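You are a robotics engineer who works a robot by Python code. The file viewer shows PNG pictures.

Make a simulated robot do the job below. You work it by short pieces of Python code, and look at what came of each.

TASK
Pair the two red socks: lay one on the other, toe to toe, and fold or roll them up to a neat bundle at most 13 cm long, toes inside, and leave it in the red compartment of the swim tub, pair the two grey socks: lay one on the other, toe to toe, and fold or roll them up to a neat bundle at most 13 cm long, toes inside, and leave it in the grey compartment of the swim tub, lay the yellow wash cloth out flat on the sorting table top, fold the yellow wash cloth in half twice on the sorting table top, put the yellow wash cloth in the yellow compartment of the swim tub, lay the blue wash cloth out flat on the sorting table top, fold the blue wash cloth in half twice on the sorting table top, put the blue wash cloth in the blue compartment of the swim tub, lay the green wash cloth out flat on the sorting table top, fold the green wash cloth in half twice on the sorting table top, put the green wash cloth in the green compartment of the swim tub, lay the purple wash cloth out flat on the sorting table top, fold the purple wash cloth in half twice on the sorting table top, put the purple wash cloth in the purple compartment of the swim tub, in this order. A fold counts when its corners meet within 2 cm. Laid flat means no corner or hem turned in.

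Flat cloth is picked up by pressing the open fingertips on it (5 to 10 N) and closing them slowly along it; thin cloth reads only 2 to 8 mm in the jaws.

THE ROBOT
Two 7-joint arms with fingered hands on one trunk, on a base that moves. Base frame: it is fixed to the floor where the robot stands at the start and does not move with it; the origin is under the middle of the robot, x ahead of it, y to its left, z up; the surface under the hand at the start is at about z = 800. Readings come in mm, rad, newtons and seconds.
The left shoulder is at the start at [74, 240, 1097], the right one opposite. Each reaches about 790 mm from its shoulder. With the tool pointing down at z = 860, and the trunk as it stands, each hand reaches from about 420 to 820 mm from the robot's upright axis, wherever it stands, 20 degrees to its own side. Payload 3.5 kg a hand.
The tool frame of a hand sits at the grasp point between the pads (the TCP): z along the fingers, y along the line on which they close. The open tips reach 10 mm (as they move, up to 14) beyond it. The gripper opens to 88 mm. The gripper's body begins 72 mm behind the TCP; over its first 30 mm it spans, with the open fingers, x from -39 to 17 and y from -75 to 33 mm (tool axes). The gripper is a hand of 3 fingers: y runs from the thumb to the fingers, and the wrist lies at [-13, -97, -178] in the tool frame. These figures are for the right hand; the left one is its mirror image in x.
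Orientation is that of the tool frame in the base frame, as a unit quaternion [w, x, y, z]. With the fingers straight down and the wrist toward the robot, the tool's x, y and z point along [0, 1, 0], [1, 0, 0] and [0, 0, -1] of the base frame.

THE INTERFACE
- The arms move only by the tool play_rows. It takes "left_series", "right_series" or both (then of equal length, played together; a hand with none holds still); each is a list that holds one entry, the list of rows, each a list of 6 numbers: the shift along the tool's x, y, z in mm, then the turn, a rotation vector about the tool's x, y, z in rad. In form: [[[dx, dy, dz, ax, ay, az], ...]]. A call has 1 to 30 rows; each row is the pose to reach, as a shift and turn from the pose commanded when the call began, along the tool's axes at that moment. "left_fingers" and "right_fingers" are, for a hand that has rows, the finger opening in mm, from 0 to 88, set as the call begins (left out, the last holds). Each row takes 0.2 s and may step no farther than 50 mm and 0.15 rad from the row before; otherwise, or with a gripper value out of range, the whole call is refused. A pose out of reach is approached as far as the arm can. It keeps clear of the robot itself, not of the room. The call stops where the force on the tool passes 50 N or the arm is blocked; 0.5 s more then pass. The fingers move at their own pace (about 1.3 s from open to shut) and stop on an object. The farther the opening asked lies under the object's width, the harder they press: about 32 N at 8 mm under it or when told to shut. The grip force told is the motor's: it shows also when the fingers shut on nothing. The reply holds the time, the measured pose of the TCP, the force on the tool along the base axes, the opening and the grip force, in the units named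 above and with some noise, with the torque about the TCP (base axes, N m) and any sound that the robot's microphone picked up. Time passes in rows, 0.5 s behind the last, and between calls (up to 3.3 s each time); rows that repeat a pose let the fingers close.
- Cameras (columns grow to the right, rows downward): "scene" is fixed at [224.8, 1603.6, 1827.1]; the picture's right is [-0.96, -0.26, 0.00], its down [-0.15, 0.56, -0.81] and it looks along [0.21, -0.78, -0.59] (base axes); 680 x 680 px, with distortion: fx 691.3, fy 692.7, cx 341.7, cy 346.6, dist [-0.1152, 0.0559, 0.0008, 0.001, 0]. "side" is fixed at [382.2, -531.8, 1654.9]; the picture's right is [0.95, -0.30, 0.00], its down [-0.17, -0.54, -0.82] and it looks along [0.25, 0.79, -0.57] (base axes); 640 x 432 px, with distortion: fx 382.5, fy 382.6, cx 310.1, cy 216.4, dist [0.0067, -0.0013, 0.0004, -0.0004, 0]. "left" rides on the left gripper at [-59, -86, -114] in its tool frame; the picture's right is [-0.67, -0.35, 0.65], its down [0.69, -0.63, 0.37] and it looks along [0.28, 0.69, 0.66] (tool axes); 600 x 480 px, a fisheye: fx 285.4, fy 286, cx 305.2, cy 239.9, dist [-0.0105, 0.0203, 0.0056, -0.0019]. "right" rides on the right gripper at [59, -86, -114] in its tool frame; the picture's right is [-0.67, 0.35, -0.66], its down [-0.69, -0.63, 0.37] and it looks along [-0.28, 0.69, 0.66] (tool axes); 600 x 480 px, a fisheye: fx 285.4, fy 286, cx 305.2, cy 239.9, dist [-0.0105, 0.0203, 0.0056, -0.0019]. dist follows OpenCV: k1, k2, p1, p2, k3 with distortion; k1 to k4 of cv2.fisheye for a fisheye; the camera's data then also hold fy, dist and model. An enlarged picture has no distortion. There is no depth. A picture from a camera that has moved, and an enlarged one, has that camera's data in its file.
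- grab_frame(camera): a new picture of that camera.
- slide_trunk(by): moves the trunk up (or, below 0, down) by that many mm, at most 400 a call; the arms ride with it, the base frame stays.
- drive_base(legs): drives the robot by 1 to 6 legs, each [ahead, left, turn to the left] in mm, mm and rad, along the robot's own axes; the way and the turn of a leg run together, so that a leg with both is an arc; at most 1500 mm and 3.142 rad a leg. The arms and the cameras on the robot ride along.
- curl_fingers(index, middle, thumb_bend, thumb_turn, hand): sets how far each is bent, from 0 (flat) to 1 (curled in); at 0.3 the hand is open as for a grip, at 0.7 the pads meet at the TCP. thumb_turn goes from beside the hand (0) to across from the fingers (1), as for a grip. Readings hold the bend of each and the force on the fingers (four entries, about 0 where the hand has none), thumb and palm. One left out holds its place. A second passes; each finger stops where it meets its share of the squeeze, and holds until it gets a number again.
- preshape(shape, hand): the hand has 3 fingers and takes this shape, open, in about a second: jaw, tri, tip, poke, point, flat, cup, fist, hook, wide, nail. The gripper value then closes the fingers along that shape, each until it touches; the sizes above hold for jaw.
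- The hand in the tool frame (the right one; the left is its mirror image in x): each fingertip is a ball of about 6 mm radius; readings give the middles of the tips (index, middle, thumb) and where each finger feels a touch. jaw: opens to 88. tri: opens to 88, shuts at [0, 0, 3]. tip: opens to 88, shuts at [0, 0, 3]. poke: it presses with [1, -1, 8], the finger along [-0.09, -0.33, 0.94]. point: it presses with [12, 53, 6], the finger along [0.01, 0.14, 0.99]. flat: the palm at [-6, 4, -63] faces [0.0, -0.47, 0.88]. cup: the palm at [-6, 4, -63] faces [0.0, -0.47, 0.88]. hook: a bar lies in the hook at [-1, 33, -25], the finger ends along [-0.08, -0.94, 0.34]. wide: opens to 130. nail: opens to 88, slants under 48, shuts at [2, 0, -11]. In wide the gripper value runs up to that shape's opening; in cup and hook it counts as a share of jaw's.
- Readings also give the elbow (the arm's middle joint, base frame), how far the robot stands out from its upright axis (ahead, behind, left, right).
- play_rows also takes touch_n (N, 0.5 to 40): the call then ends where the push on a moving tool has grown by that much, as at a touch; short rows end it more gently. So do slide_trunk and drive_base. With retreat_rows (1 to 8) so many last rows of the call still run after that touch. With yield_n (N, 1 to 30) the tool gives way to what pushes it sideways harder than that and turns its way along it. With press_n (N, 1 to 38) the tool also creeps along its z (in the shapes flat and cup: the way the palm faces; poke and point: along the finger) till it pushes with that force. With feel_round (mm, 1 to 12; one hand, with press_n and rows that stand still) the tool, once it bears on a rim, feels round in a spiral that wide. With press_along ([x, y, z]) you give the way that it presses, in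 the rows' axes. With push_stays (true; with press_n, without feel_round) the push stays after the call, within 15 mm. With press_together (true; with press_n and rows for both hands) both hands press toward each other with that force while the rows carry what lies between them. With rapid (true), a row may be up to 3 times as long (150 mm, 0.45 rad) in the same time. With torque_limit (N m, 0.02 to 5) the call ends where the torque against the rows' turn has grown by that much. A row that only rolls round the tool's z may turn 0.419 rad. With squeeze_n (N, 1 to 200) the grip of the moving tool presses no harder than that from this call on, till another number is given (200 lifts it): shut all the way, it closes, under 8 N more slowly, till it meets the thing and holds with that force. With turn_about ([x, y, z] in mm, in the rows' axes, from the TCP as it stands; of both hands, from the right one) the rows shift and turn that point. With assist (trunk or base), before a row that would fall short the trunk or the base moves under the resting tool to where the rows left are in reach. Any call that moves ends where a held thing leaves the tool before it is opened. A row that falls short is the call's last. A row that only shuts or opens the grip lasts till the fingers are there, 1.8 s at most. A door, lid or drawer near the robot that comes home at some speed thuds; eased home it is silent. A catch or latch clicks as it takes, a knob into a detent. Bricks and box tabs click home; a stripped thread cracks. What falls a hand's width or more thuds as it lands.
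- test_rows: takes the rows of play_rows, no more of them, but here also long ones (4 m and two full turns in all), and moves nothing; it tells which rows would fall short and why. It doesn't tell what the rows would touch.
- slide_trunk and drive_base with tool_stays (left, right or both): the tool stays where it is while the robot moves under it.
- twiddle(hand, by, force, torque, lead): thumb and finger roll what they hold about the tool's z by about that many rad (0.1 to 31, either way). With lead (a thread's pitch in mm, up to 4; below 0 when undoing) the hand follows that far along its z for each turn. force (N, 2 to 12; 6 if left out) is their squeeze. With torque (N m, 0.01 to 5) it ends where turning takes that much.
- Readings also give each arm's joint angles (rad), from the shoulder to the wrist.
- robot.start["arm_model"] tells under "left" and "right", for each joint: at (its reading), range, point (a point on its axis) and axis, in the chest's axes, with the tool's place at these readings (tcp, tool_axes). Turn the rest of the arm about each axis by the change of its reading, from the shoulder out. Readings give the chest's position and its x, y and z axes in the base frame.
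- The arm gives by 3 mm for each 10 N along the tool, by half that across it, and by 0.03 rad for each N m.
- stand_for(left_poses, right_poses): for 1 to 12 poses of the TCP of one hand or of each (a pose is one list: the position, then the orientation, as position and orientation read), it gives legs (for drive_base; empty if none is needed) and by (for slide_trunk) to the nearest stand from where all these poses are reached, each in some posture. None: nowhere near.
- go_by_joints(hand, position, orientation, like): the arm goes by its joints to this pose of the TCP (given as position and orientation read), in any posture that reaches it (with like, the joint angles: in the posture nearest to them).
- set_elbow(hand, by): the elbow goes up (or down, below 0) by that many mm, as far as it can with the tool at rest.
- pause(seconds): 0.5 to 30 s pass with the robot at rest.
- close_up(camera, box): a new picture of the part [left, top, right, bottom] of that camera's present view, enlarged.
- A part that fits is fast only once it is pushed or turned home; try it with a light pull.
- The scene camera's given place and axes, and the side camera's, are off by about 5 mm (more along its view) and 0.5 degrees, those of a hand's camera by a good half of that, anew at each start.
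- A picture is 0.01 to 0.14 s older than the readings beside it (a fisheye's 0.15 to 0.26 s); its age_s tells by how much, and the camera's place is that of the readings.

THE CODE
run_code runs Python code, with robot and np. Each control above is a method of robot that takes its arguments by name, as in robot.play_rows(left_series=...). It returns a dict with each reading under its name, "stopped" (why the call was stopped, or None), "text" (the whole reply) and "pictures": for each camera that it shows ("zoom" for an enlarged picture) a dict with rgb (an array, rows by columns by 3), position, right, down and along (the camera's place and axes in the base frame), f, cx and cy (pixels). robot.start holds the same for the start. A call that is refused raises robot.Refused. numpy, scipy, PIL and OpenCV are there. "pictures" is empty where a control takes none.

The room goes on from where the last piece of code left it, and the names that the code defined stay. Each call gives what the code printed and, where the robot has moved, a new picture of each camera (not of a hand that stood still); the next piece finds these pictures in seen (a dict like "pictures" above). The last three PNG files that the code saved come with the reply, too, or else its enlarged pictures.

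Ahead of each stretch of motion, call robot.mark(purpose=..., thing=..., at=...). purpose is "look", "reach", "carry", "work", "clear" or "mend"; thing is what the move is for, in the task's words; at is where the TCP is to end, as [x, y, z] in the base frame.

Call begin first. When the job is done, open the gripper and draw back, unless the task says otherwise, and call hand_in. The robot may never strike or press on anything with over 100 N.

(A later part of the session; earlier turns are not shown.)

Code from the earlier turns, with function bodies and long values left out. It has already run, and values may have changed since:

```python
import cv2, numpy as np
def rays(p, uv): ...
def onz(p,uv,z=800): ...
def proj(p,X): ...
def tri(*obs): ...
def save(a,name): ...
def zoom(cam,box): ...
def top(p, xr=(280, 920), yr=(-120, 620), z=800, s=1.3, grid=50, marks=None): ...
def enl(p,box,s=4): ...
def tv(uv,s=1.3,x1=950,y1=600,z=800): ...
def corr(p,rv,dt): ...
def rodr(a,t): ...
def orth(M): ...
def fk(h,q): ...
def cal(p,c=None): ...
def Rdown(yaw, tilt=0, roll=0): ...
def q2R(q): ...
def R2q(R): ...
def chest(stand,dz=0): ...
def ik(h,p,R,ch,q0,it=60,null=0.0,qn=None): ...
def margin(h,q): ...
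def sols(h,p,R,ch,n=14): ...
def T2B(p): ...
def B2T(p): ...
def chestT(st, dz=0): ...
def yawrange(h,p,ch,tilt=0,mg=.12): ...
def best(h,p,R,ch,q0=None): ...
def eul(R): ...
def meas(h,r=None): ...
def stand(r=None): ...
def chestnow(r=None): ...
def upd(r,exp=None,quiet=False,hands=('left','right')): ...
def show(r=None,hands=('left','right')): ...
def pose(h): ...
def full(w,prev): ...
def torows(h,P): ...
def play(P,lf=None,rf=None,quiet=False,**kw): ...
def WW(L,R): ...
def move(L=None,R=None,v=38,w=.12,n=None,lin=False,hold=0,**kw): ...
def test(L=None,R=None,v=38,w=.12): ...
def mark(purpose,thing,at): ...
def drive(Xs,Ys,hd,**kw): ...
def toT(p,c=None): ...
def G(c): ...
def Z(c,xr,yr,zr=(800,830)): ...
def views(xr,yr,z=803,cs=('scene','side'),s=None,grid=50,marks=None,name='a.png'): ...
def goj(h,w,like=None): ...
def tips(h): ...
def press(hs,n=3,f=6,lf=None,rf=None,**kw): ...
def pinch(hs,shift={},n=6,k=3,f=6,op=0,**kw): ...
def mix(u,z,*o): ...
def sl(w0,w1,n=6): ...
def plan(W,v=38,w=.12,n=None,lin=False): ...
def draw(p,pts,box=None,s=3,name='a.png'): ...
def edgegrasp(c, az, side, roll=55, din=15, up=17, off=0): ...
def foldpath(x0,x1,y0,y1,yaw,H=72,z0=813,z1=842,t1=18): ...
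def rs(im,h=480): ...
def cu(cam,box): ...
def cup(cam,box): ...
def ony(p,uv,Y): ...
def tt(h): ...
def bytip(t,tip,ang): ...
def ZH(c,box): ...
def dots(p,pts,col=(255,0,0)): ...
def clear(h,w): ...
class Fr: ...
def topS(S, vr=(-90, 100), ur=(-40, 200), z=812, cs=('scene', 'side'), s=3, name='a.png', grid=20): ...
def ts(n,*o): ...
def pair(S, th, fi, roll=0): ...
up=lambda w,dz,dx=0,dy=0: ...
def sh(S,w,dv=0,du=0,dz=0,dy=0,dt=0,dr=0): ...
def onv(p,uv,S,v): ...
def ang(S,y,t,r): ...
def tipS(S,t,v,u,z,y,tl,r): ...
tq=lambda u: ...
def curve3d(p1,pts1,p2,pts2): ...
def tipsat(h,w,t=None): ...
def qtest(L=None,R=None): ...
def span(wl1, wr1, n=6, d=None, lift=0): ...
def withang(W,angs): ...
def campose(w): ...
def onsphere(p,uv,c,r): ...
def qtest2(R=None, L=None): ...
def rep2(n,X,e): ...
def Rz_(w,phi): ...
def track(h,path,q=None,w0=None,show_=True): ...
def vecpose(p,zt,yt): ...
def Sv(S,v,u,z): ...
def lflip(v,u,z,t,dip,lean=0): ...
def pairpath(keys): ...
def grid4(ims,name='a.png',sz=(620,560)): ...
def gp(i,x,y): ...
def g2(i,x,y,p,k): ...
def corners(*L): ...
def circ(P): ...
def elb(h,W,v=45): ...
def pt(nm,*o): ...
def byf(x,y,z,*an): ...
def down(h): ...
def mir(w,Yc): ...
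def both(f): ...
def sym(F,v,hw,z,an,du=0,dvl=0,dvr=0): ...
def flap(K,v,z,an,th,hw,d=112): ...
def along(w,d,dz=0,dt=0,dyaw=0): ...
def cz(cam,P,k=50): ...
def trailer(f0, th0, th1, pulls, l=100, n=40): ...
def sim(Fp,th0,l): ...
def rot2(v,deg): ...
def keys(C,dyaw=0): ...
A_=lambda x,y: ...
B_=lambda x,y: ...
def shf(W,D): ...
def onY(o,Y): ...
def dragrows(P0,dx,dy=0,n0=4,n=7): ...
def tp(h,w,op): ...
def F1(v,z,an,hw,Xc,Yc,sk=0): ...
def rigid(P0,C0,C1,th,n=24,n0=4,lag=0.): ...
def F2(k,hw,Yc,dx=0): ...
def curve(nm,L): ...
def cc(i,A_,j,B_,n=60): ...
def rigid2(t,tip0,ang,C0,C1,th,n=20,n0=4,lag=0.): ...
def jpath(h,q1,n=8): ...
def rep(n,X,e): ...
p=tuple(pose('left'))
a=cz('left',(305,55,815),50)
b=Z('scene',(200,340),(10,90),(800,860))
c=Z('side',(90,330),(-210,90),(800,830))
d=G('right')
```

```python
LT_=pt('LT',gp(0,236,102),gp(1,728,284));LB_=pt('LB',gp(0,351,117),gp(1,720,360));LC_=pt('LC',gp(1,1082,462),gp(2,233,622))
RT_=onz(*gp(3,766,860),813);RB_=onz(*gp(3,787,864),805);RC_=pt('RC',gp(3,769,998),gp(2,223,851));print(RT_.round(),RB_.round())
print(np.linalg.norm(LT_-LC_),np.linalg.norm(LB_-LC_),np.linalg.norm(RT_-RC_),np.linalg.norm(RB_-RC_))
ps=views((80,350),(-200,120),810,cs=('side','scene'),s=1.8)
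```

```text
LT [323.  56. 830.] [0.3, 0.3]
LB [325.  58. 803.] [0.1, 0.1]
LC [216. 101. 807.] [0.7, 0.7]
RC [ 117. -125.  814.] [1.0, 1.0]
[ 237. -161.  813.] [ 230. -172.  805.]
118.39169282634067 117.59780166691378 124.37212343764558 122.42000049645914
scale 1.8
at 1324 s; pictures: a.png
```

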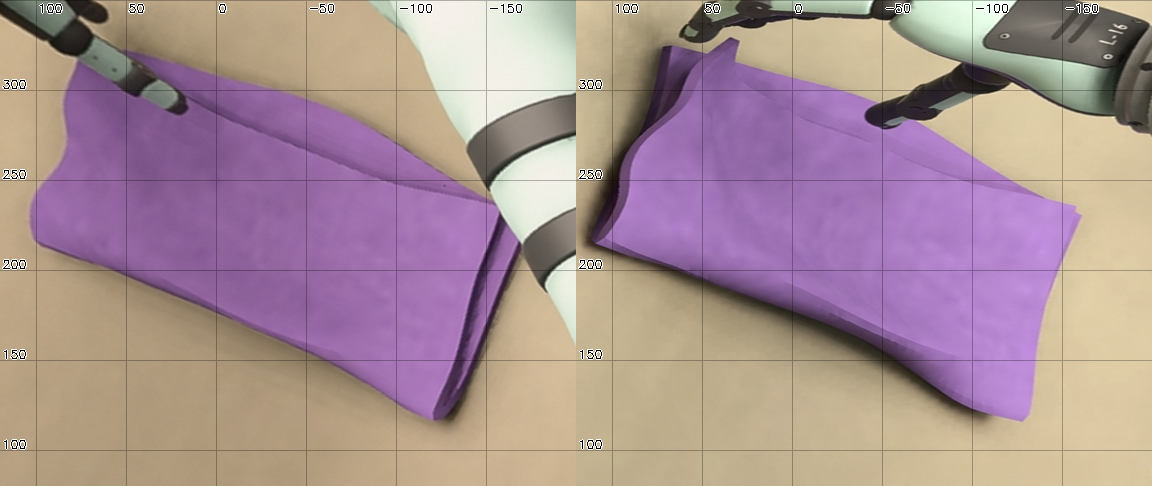

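```python
def byf(tip,an,op=36): return tuple(np.array(tip,float)-Rdown(*an)@[0,op/2+6.5,3.5])+tuple(an)
ql=byf((289,44,820),(38,-9,0));qr=byf((188,-110,820),(70,-9,0))
WL=[(300,32,852,46,-12,0),up(ql,26,3,1),ql];WR=[(232,-240,872,-30,-34,0),(200,-170,872,25,-18,0),up(qr,26,2,-5),qr]
print(np.round(ql),np.round(qr),qtest2(L=WL+[ql],R=WR))
C0=np.array([222,-34.5]);C1=np.array([91,-118.])
PL=rigid(ql,C0,C1,-68,26,4);PR=rigid(qr,C0,C1,-68,26,4);print(PL[-1].round(),PR[-1].round())
print(qtest2(L=WL+[ql]+list(PL[8::7]),R=WR+list(PR[8::7])))
mark('reach','purple wash cloth',ql)
r=move(L=WL+[up(ql,-.1)],R=WR,lf=36,rf=36,v=30,w=.135,hold=1) if False else None
PRr=plan({'right':WR},v=30,w=.135)['right'];PLl=plan({'left':WL},n=len(PRr))['left'];print(len(PRr),len(PLl))
r=play({'left':np.r_[PLl,PLl[-1:]],'right':np.r_[PRr,PRr[-1:]]},lf=36,rf=36)
print(tips('left'),tips('right'))
a=G('left');b=Z('scene',(200,340),(10,100),(800,850));c=Z('side',(90,330),(-210,100),(800,830));d=G('right')
grid4([a,b,c,d]);KS=[min(620/p['rgb'].shape[1],560/p['rgb'].shape[0]) for p in (a,b,c,d)]
```

```text
[270.  29. 827.  38.  -9.   0.] [ 180. -132.  827.   70.   -9.    0.] every row is in reach
[ 168. -139.  827.  -30.   -9.    0.] [ -15. -116.  827.    2.   -9.    0.]
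every row is in reach
23 23
t 1330.1 stopped: None
  L [272.2  29.8 826.5] [38.2 -9.1  0.3] F [-1.3  0.3  0.5] open 35.0 grip 0.1 q [ 1.3  0.5 -1.   1.1  1.3 -1.8  2. ]
  R [ 178.  -135.   827.2] [69.7 -9.   0.1] F [-0.1  0.4  0.1] open 35.0 grip 0.0 q [ 1.1  0.4 -0.6  1.3  1.5 -1.7  0.1]
  > left joints allow a turn about the tool's z of: [1.92, -0.698] | right joints allow a turn about the tool's z of: [2.094, -0.873]
[[294.   40.1 819.8]
 [285.1  51.4 820.2]
 [252.8  13.9 827.8]] [[ 181.6 -112.1  820. ]
 [ 195.3 -116.1  821.2]
 [ 169.  -158.4  828.7]]
k 1.033 (480, 600, 3)
k 0.824 (680, 680, 3)
k 0.969 (435, 640, 3)
k 1.033 (480, 600, 3)
at 1330 s; pictures: scene, right, left, side, a.png
```

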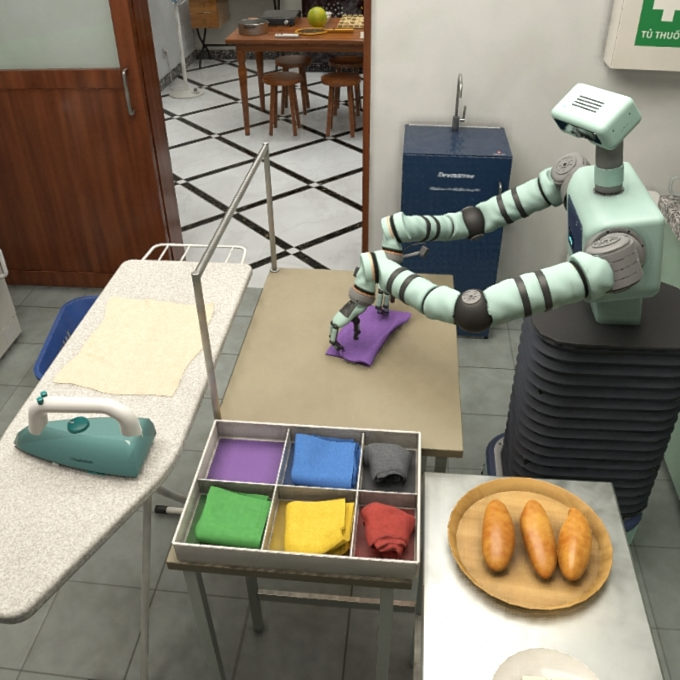

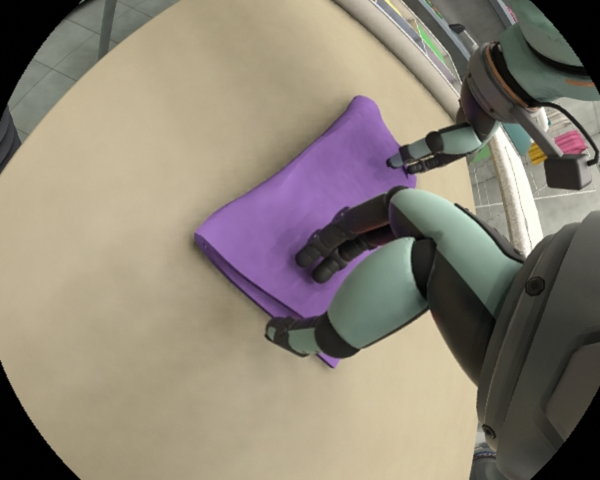

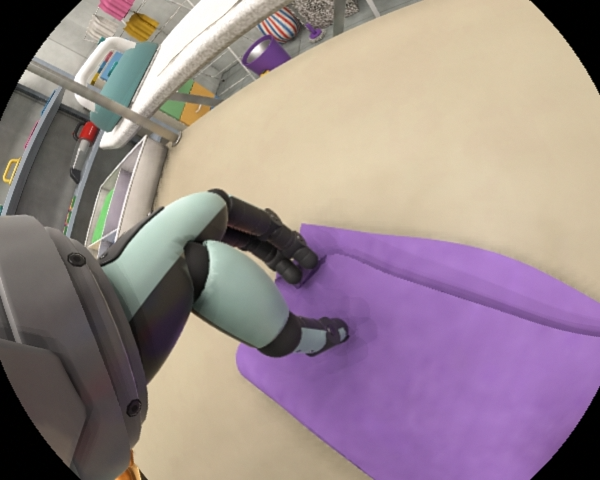

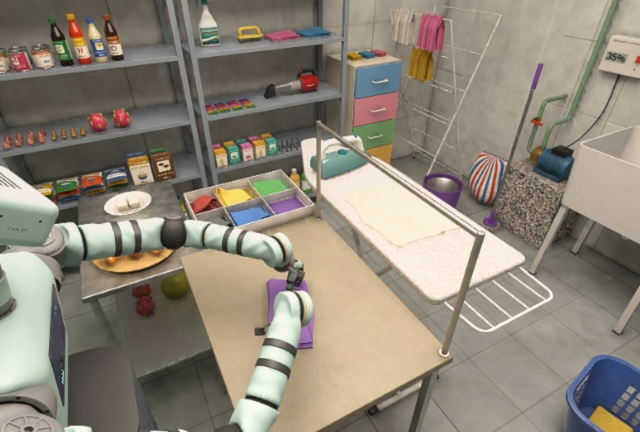

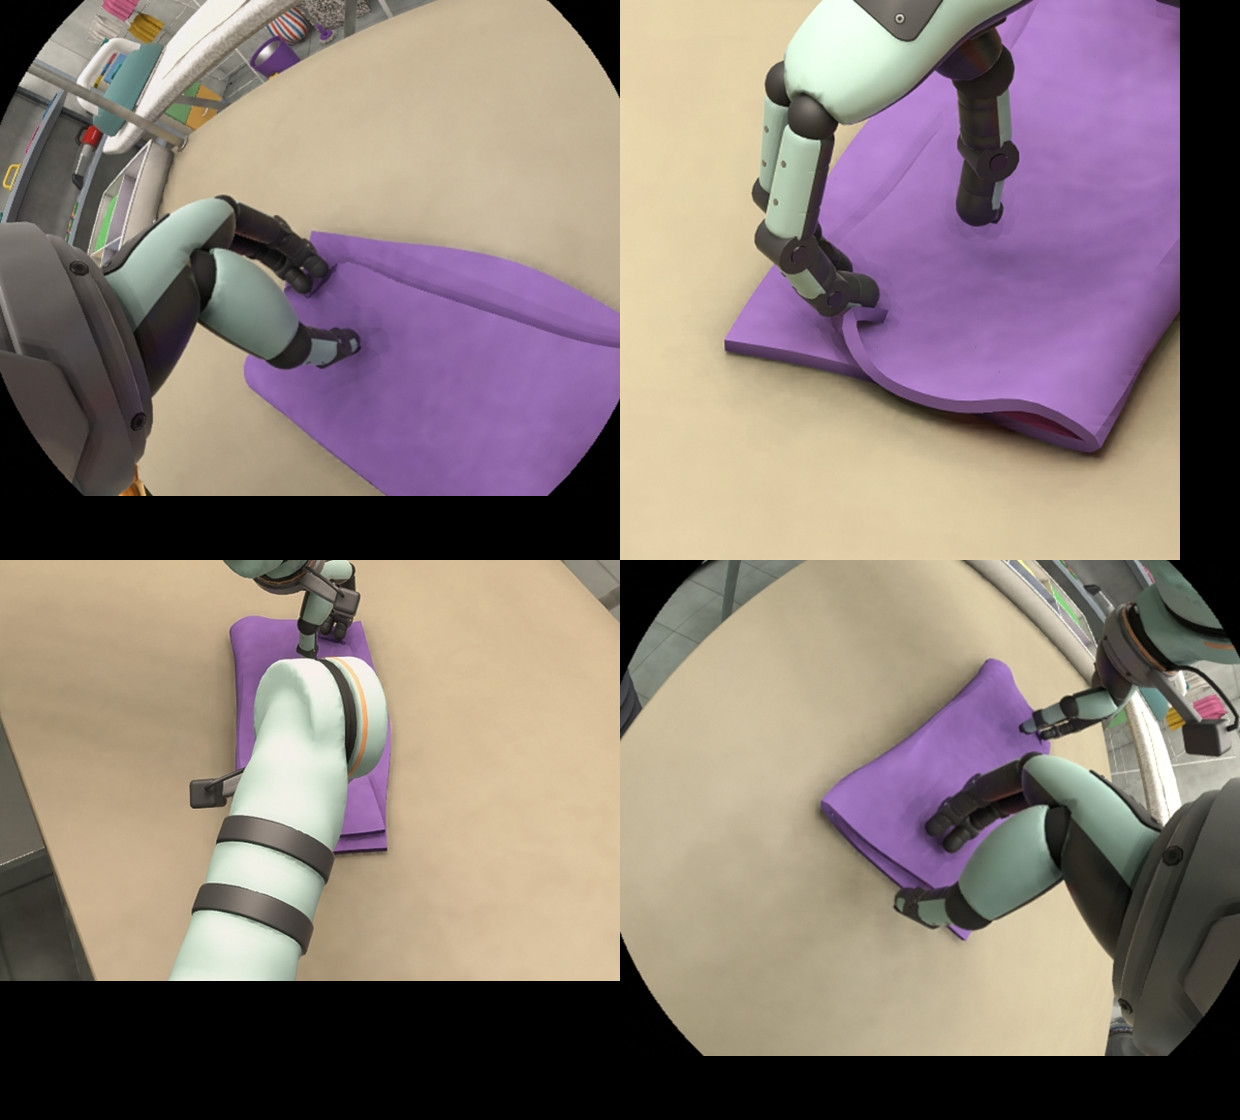

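```python
def byth(tip,an,op=36): return tuple(np.array(tip,float)-Rdown(*an)@[0,-op/2-6.5,2.5])+tuple(an)
WL=[byth((266,21,826),(37,0,0)),byth((284,33,820.5),(36,10,0)),byth((304,46,819),(35,14,0)),byth((317,54,818),(35,14,0))]
print(np.round(WL),qtest2(L=WL))
mark('mend','purple wash cloth',WL[-1])
r=move(L=WL,v=9,w=.08,hold=1)
print(tips('left'))
a=G('left');b=Z('scene',(200,340),(10,100),(800,850));c=Z('side',(200,340),(10,100),(800,830));d=cz('left',(310,50,815),70)
grid4([a,b,c,d]);KS=[min(620/p['rgb'].shape[1],560/p['rgb'].shape[0]) for p in (a,b,c,d)]
```

```text
[[286.  36. 828.  37.   0.   0.]
 [303.  47. 827.  36.  10.   0.]
 [323.  59. 827.  35.  14.   0.]
 [336.  67. 826.  35.  14.   0.]] every row is in reach
t 1332.7 stopped: None
  L [334.3  68.3 824.9] [35.1 13.9 -0.3] F [ 0.6 -0.5 -0.3] open 35.2 grip 0.0 q [ 1.4  0.5 -1.2  1.   0.9 -1.5  2. ]
  > left joints allow a turn about the tool's z of: [1.047, -0.524]
[[357.3  77.8 828. ]
 [348.9  89.4 828.2]
 [315.2  54.3 816.3]]
k 1.033 (480, 600, 3)
k 0.824 (680, 680, 3)
k 0.969 (435, 640, 3)
k 0.933 (600, 600, 3)
at 1333 s; pictures: scene, left, side, a.png
```

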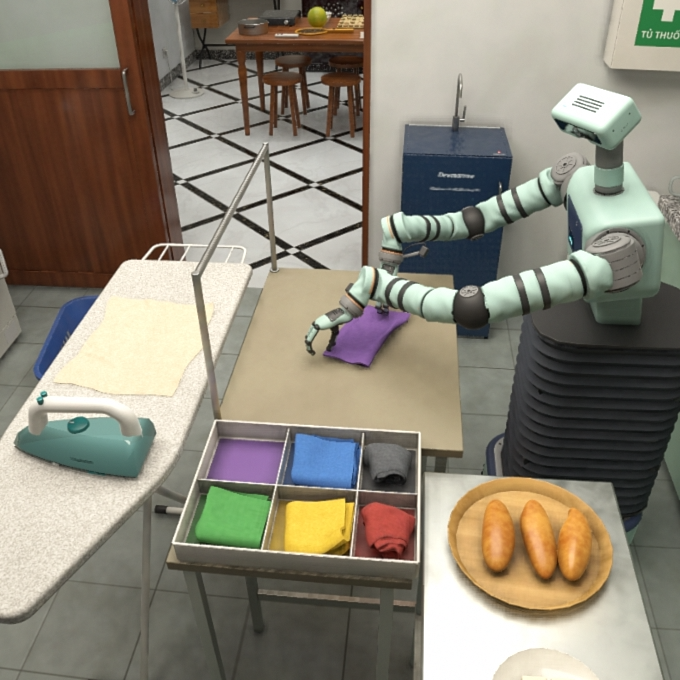

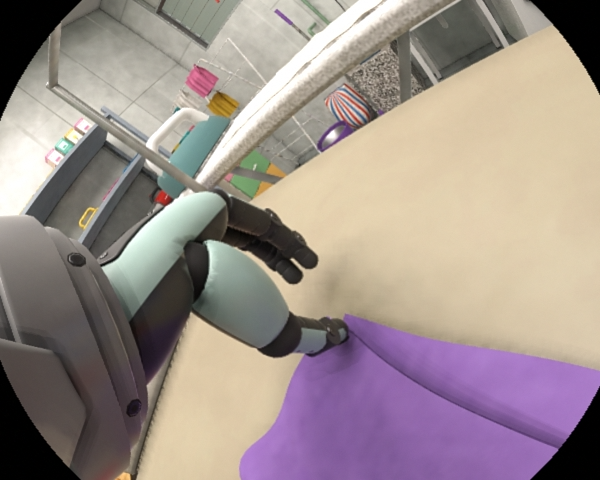

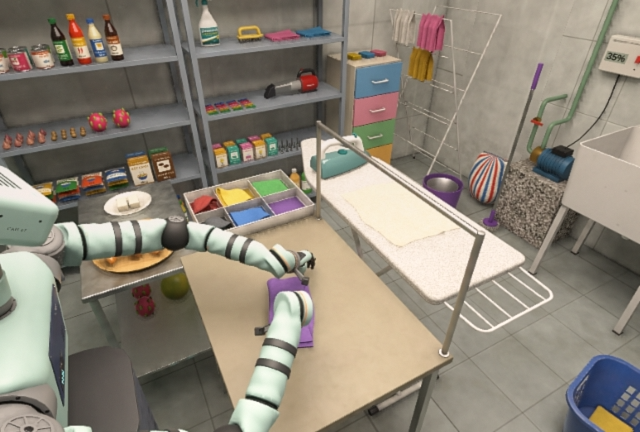

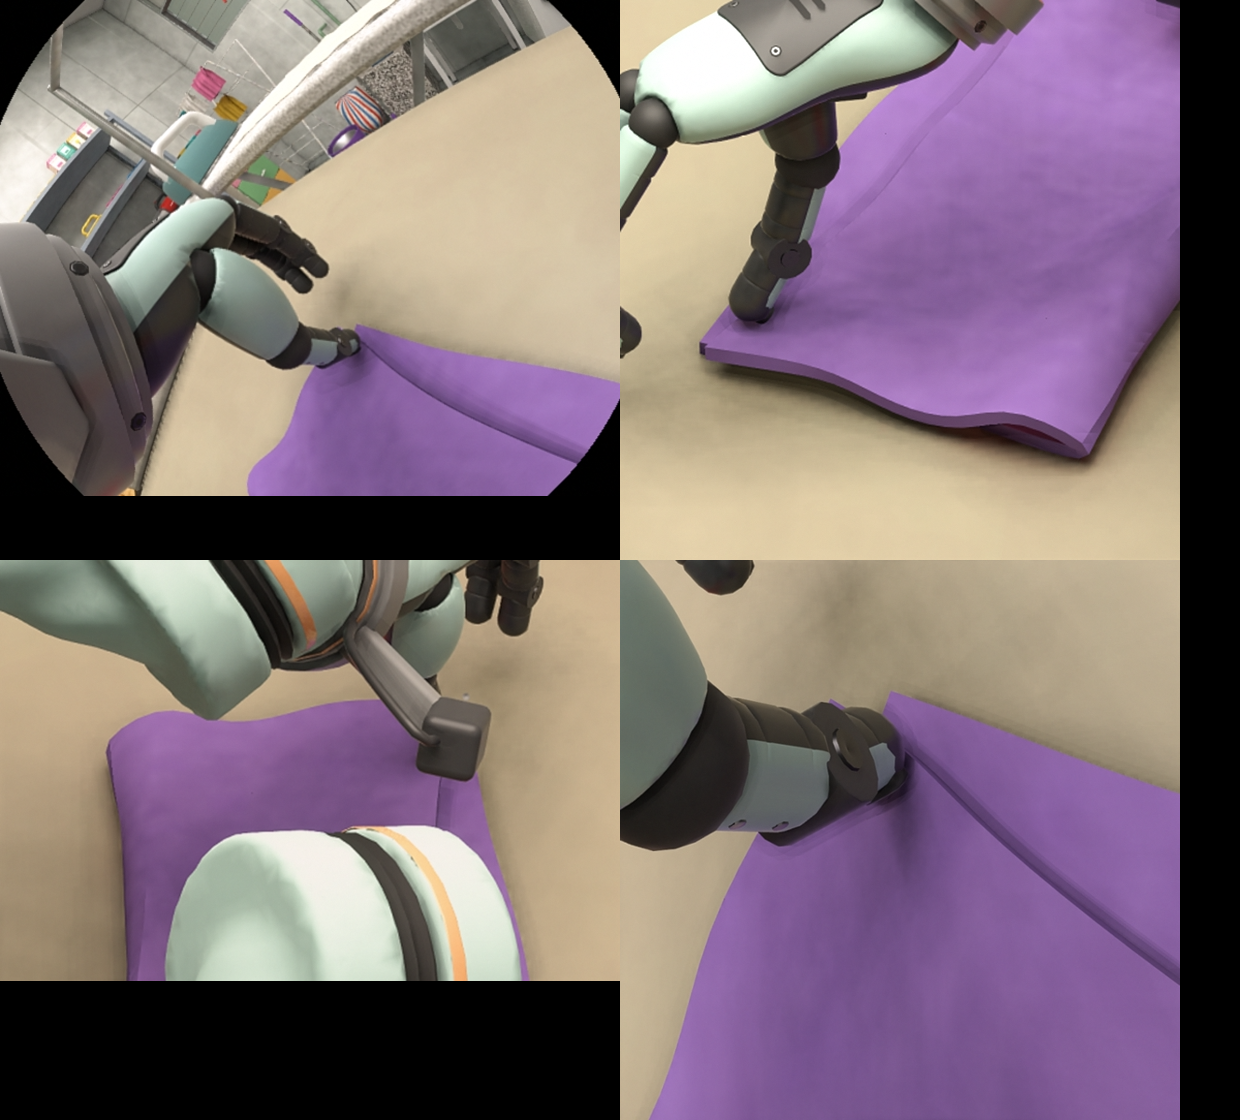

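```python
LT_=pt('LT',gp(3,831,700),gp(1,706,345));LB_=pt('LB',gp(3,891,692),gp(1,700,344))
A=(35,14,0)
WL=[byth((311,52,831),A),byth((282,46,834),A),byth((268,44,820),A)]
mark('reach','purple wash cloth',WL[-1])
r=move(L=WL,v=14,hold=2)
print(tips('left'))
a=G('left');b=Z('scene',(200,340),(10,100),(800,850));c=G('right');d=cz('left',(310,50,815),70)
grid4([a,b,c,d]);KS=[min(620/p['rgb'].shape[1],560/p['rgb'].shape[0]) for p in (a,b,c,d)]
```

```text
LT [328.  71. 809.] [0.4, 0.4]
LB [331.  63. 803.] [0.6, 0.6]
t 1334.5 stopped: None
  L [287.2  57.2 828.9] [35.1 13.9 -0.3] F [-0.3 -0.1 -0.1] open 35.2 grip 0.1 q [ 1.3  0.6 -1.2  1.3  0.9 -1.8  2.2]
  > left joints allow a turn about the tool's z of: [1.222, -1.047]
[[310.1  66.7 832. ]
 [301.8  78.3 832.2]
 [268.1  43.2 820.3]]
k 1.033 (480, 600, 3)
k 0.824 (680, 680, 3)
k 1.033 (480, 600, 3)
k 0.933 (600, 600, 3)
at 1335 s; pictures: scene, left, side, a.png
```

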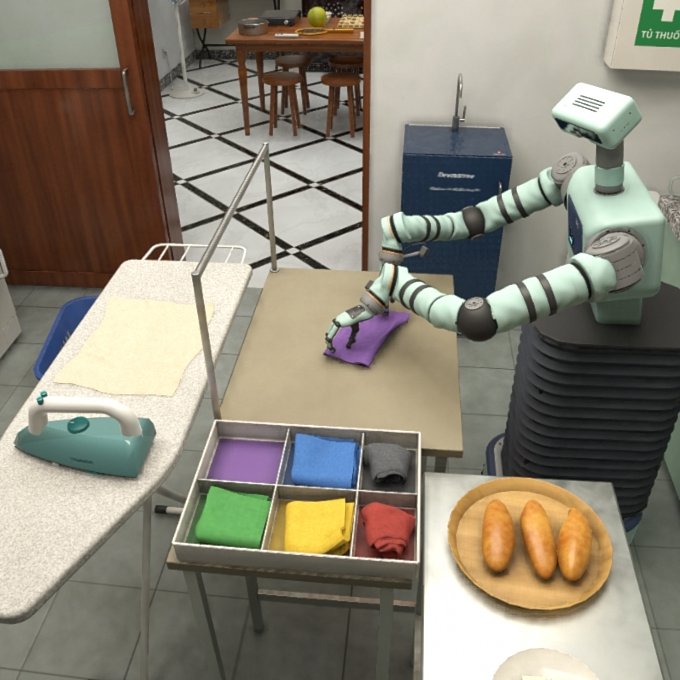

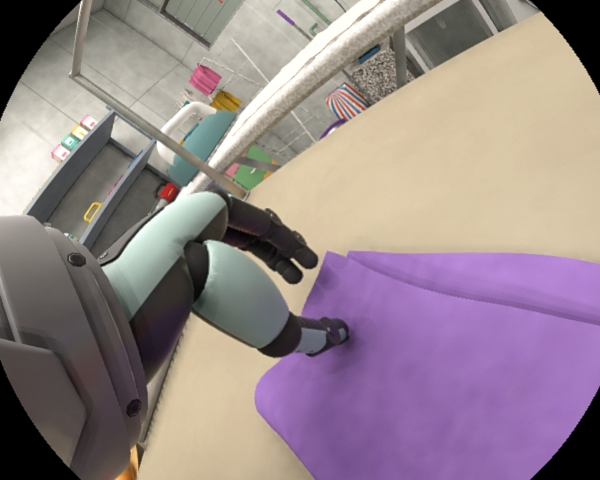

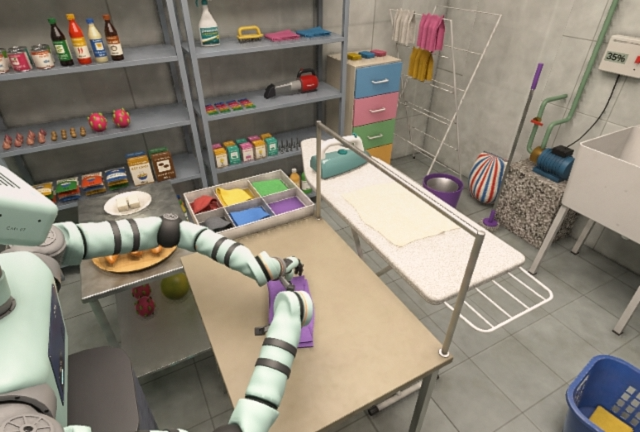

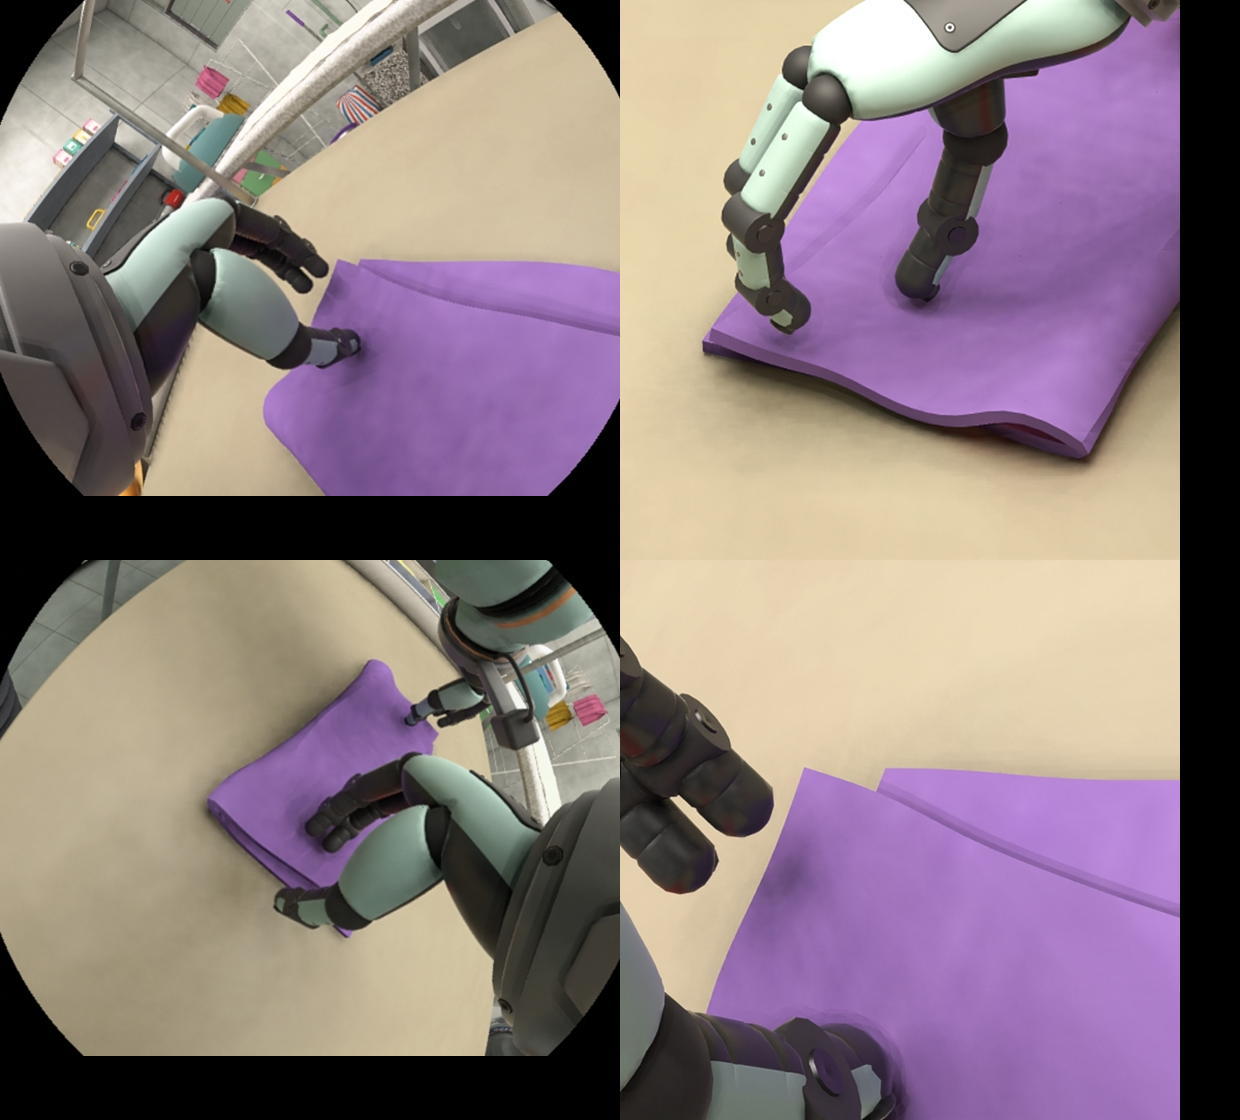

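```python
g=G('right');RC_=onz(*gp(2,208,803),812);RB_=onz(*gp(2,348,936),804);LB_=pt('LB',gp(3,885,769),gp(1,704,341));LT_=pt('LT',gp(3,805,768),gp(1,713,327));print(RC_.round(),RB_.round())
LC_=np.array([213,101,808.]);Rm_=(RC_+RB_)[:2]/2;Lm_=(LC_+LB_)[:2]/2;C0=(Rm_+Lm_)/2;hd=np.degrees(np.arctan2(*(Lm_-Rm_)[::-1]));ln=np.linalg.norm(Lm_-Rm_);print(C0,hd,ln)
C1=np.array([-35+ln/2,-118]);th=-hd-1
TH=rigid((268,44,820,0,0,0),C0,C1,th,26,4);s_=TH[:,3]/th
PL=np.array([byth(t_[:3],(35-105*(1-(1-s)**1.3),14,0)) for t_,s in zip(TH,s_)]);PR=rigid(pose('right'),C0,C1,th,26,4)
print(PL[-1].round(),PR[-1].round(),tp('right',PR[-1],36).round())
def handpts(h,w):
    sx=-1 if h=='left' else 1
    Q=[[x*sx,y,z] for x in(-39,17) for y in(-75,33) for z in(-72,-102)]+[[x*sx,y,z] for x in(-24,20) for y in(-45,50) for z in(-20,-60)]+[[59*sx,-86,-114],[-13*sx,-97,-178]]
    return np.array(Q)@Rdown(*w[3:]).T+np.array(w[:3])
print([int(np.linalg.norm(handpts('left',l)[:,None]-handpts('right',r_)[None],axis=2).min()) for l,r_ in zip(PL[3::3],PR[3::3])])
print(robot.test_rows(left_series=[torows('left',PL)],right_series=[torows('right',PR)])['text'][:200])
```

```text
LB [330.  63. 805.] [0.6, 0.6]
LT [326.  71. 816.] [0.4, 0.4]
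[ 121. -123.  812.] [ 235. -167.  804.]
[224.8 -31.6] 67.60563391204812 245.63619604417383
[ 182. -152.  828.  -70.   14.    0.] [ -26. -112.  827.    1.   -9.   -0.] [[  -2. -107.  820.]
 [  -2. -121.  820.]
 [ -50. -113.  828.]]
[48, 51, 51, 50, 56, 65, 71, 73, 72]
every row is in reach
left fingertips at the last pose, as now bent (base frame): [[527.0, 50.0, 832.0], [539.0, 57.0, 832.0], [508.0, 93.0, 820.0]]
right fingertips at the last pose, as now bent (bas
at 1335 s; pictures: scene, side
```

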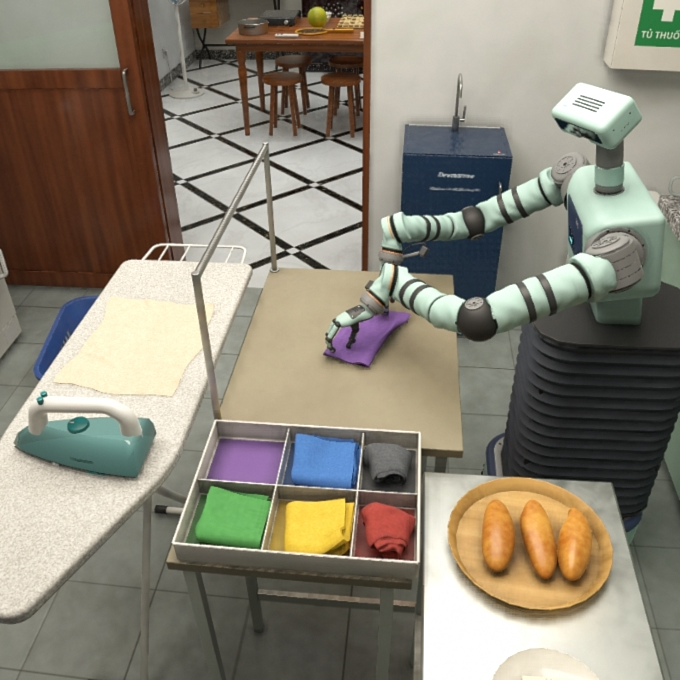

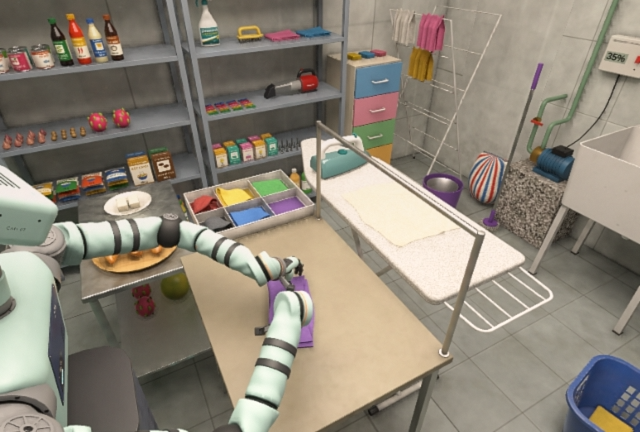

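```python
p=tuple(pose('right'));q1=up(p,0,5,12.5)
r=move(R=[up(p,5,2.5,6),q1],L=[byth((268,44,821),(28,14,0)),byth((268,44,820),(22,14,0))],n=4,hold=1,quiet=True)
TH=rigid((268,44,820,0,0,0),C0,C1,th,26,4);s_=TH[:,3]/th
PL=np.array([byth(t_[:3],(22-92*(1-(1-s)**1.2),14,0)) for t_,s in zip(TH,s_)]);PR=rigid(pose('right'),C0,C1,th,26,4)
print([int(np.linalg.norm(handpts('left',l)[:,None]-handpts('right',r_)[None],axis=2).min()) for l,r_ in zip(PL[3::3],PR[3::3])],tp('right',PR[-1],36).round())
mark('work','purple wash cloth',PR[-1])
r=play({'left':PL,'right':PR},press_n=2.8,press_along=[0,0,1])
print(tips('left'),tips('right'))
a=G('left');b=G('right');c=Z('side',(-45,230),(-200,-40),(790,830));d=Z('scene',(-45,230),(-200,-40),(790,830))
grid4([a,b,c,d]);KS=[min(620/p['rgb'].shape[1],560/p['rgb'].shape[0]) for p in (a,b,c,d)]
```

```text
[37, 37, 37, 41, 47, 54, 58, 60, 59] [[  11. -107.  820.]
 [  12. -121.  820.]
 [ -37. -113.  828.]]
t 1342.4 stopped: None
  L [ 184.  -151.3  823.2] [-70.1  13.8   0. ] F [ 0.7 -0.2  1. ] open 34.3 grip 0.0 q [ 1.5  0.7 -1.5  1.4  1.9 -0.4 -0.3]
  R [ -12.9 -112.5  819.8] [ 1.4 -9.   0. ] F [ 0.7 -0.2  2.5] open 36.5 grip 0.0 q [ 0.7  0.1 -0.8  2.1  1.3 -2.8  2.3]
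  > left joints allow a turn about the tool's z of: [1.222, 0.0] | right joints allow a turn about the tool's z of: [0.0, -2.967]
[[ 187.2 -176.   826.2]
 [ 200.6 -171.   826.5]
 [ 176.7 -130.3  814. ]] [[   9.7 -107.   812.5]
 [  10.8 -120.7  813.8]
 [ -38.  -112.8  821.3]]
k 1.033 (480, 600, 3)
k 1.033 (480, 600, 3)
k 0.969 (435, 640, 3)
k 0.824 (680, 680, 3)
at 1342 s; pictures: scene, right, left, side, a.png
```

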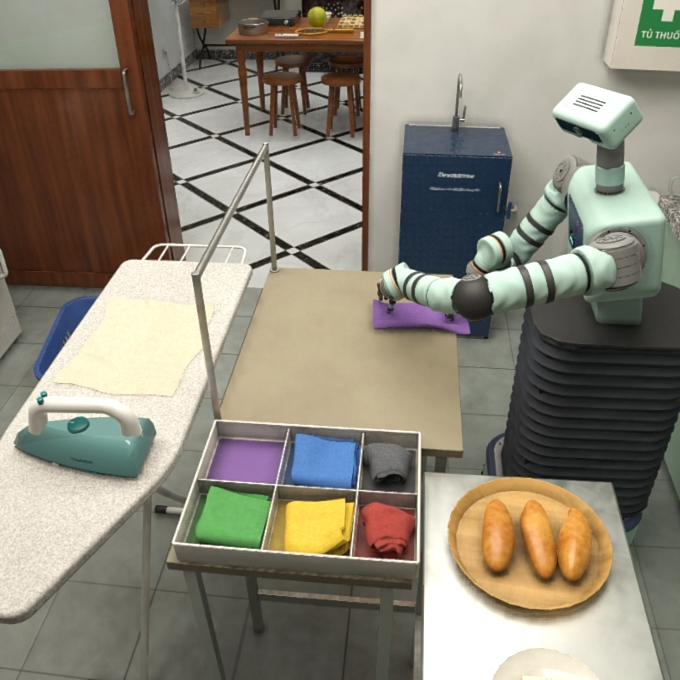

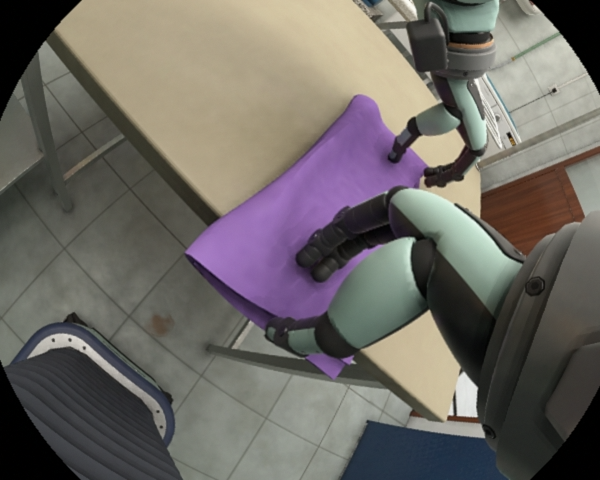

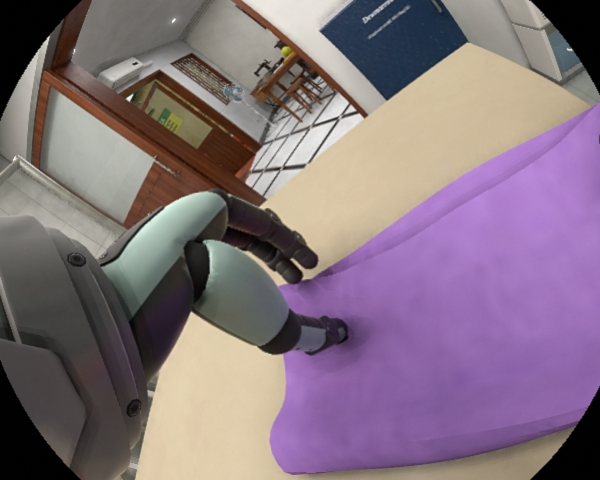

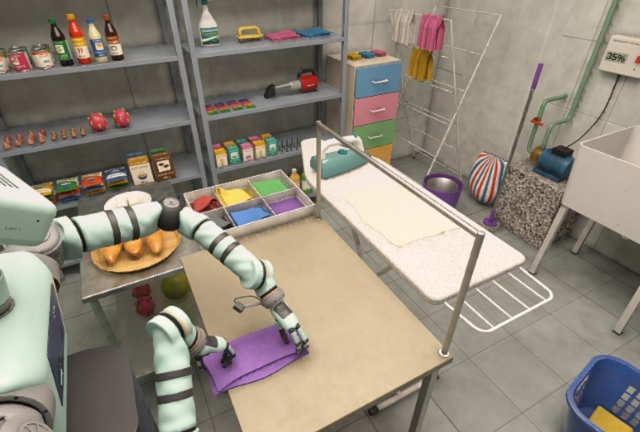

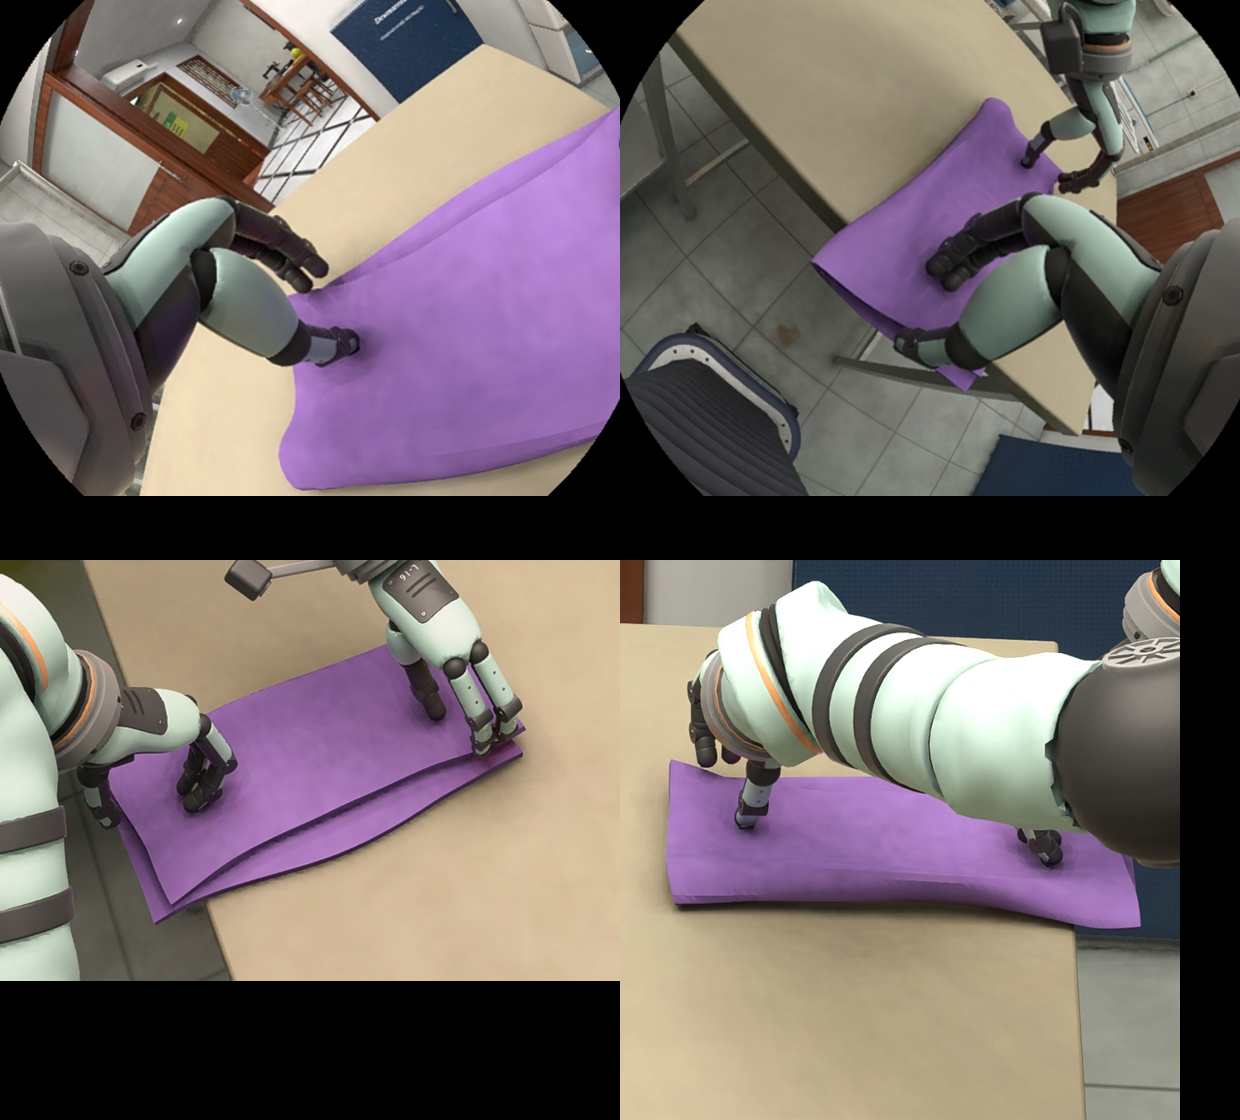

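```python
NB=pt('near bottom',gp(1,963,390),gp(2,155,920));NT=pt('near top',gp(1,988,373),gp(2,170,902));NC=pt('near crease',gp(1,812,263),gp(3,1140,926))
FT=pt('far top',gp(2,525,727),gp(3,670,760),gp(0,287,296));print('far bottom',onz(*gp(2,521,753),805).round());FC=pt('far crease',gp(3,675,903),gp(0,303,488))
ps=views((-50,240),(-210,-30),810,cs=('side','scene'),s=2.5)
```

```text
near bottom [ -30. -177.  799.] [0.3, 0.3]
near top [ -18. -178.  813.] [2.2, 2.2]
near crease [-35. -56. 806.] [0.7, 0.7]
far top [ 221. -172.  820.] [0.8, 0.6, 1.0]
far bottom [ 214. -179.  805.]
far crease [210. -55. 804.] [0.3, 0.3]
scale 2.5
at 1342 s; pictures: a.png
```

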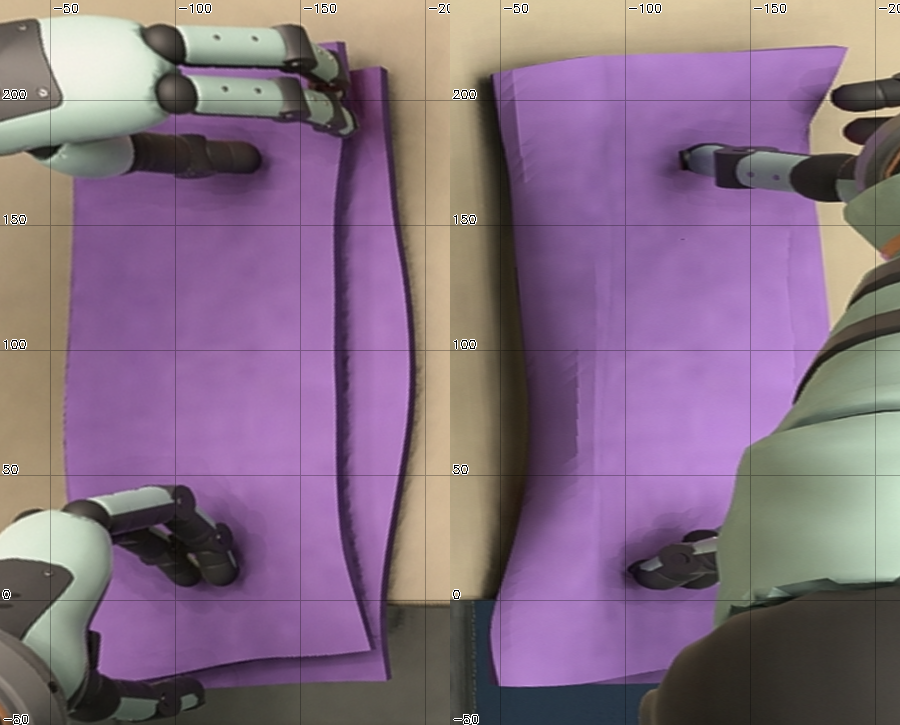

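```python
A=(-80,16,0)
WL=[byth((172,-122,832),(-72,14,0)),byth((125,-62,842),(-78,15,0)),byth((94,-44,833),A),byth((92,-58,825),A),byth((92,-76,823.5),A),byth((92,-90,820),A),byth((92,-101,818),A)]
print(qtest2(L=WL),[int(np.linalg.norm(handpts('left',l)[:,None]-handpts('right',pose('right'))[None],axis=2).min()) for l in WL])
mark('work','purple wash cloth',WL[-1])
P1=plan({'left':WL[:3]},v=22)['left'];
P2=np.array([byth((92,y,z),A) for y,z in [(-50,828),(-58,825),(-67,824),(-76,823.5),(-84,822),(-91,820),(-97,818.5),(-101,818),(-101,818)]])
r=play({'left':np.r_[P1,P2]})
print(tips('left'))
ps=views((-50,240),(-210,-30),810,cs=('side','scene'),s=2.5)
```

```text
every row is in reach [67, 74, 45, 38, 38, 37, 30]
t 1346.4 stopped: None
  L [  97.1 -122.1  827.3] [-80.1  15.9  -0. ] F [ 1.3 -0.5  0.7] open 35.2 grip 0.0 q [ 1.4  0.9 -1.5  1.8  1.8 -0.4 -0.4]
  > left joints allow a turn about the tool's z of: [4.014, 0.0]
[[  95.9 -146.8  831.2]
 [ 110.  -144.2  831.4]
 [  93.5  -98.5  817.5]]
scale 2.5
at 1346 s; pictures: scene, left, side, a.png
```

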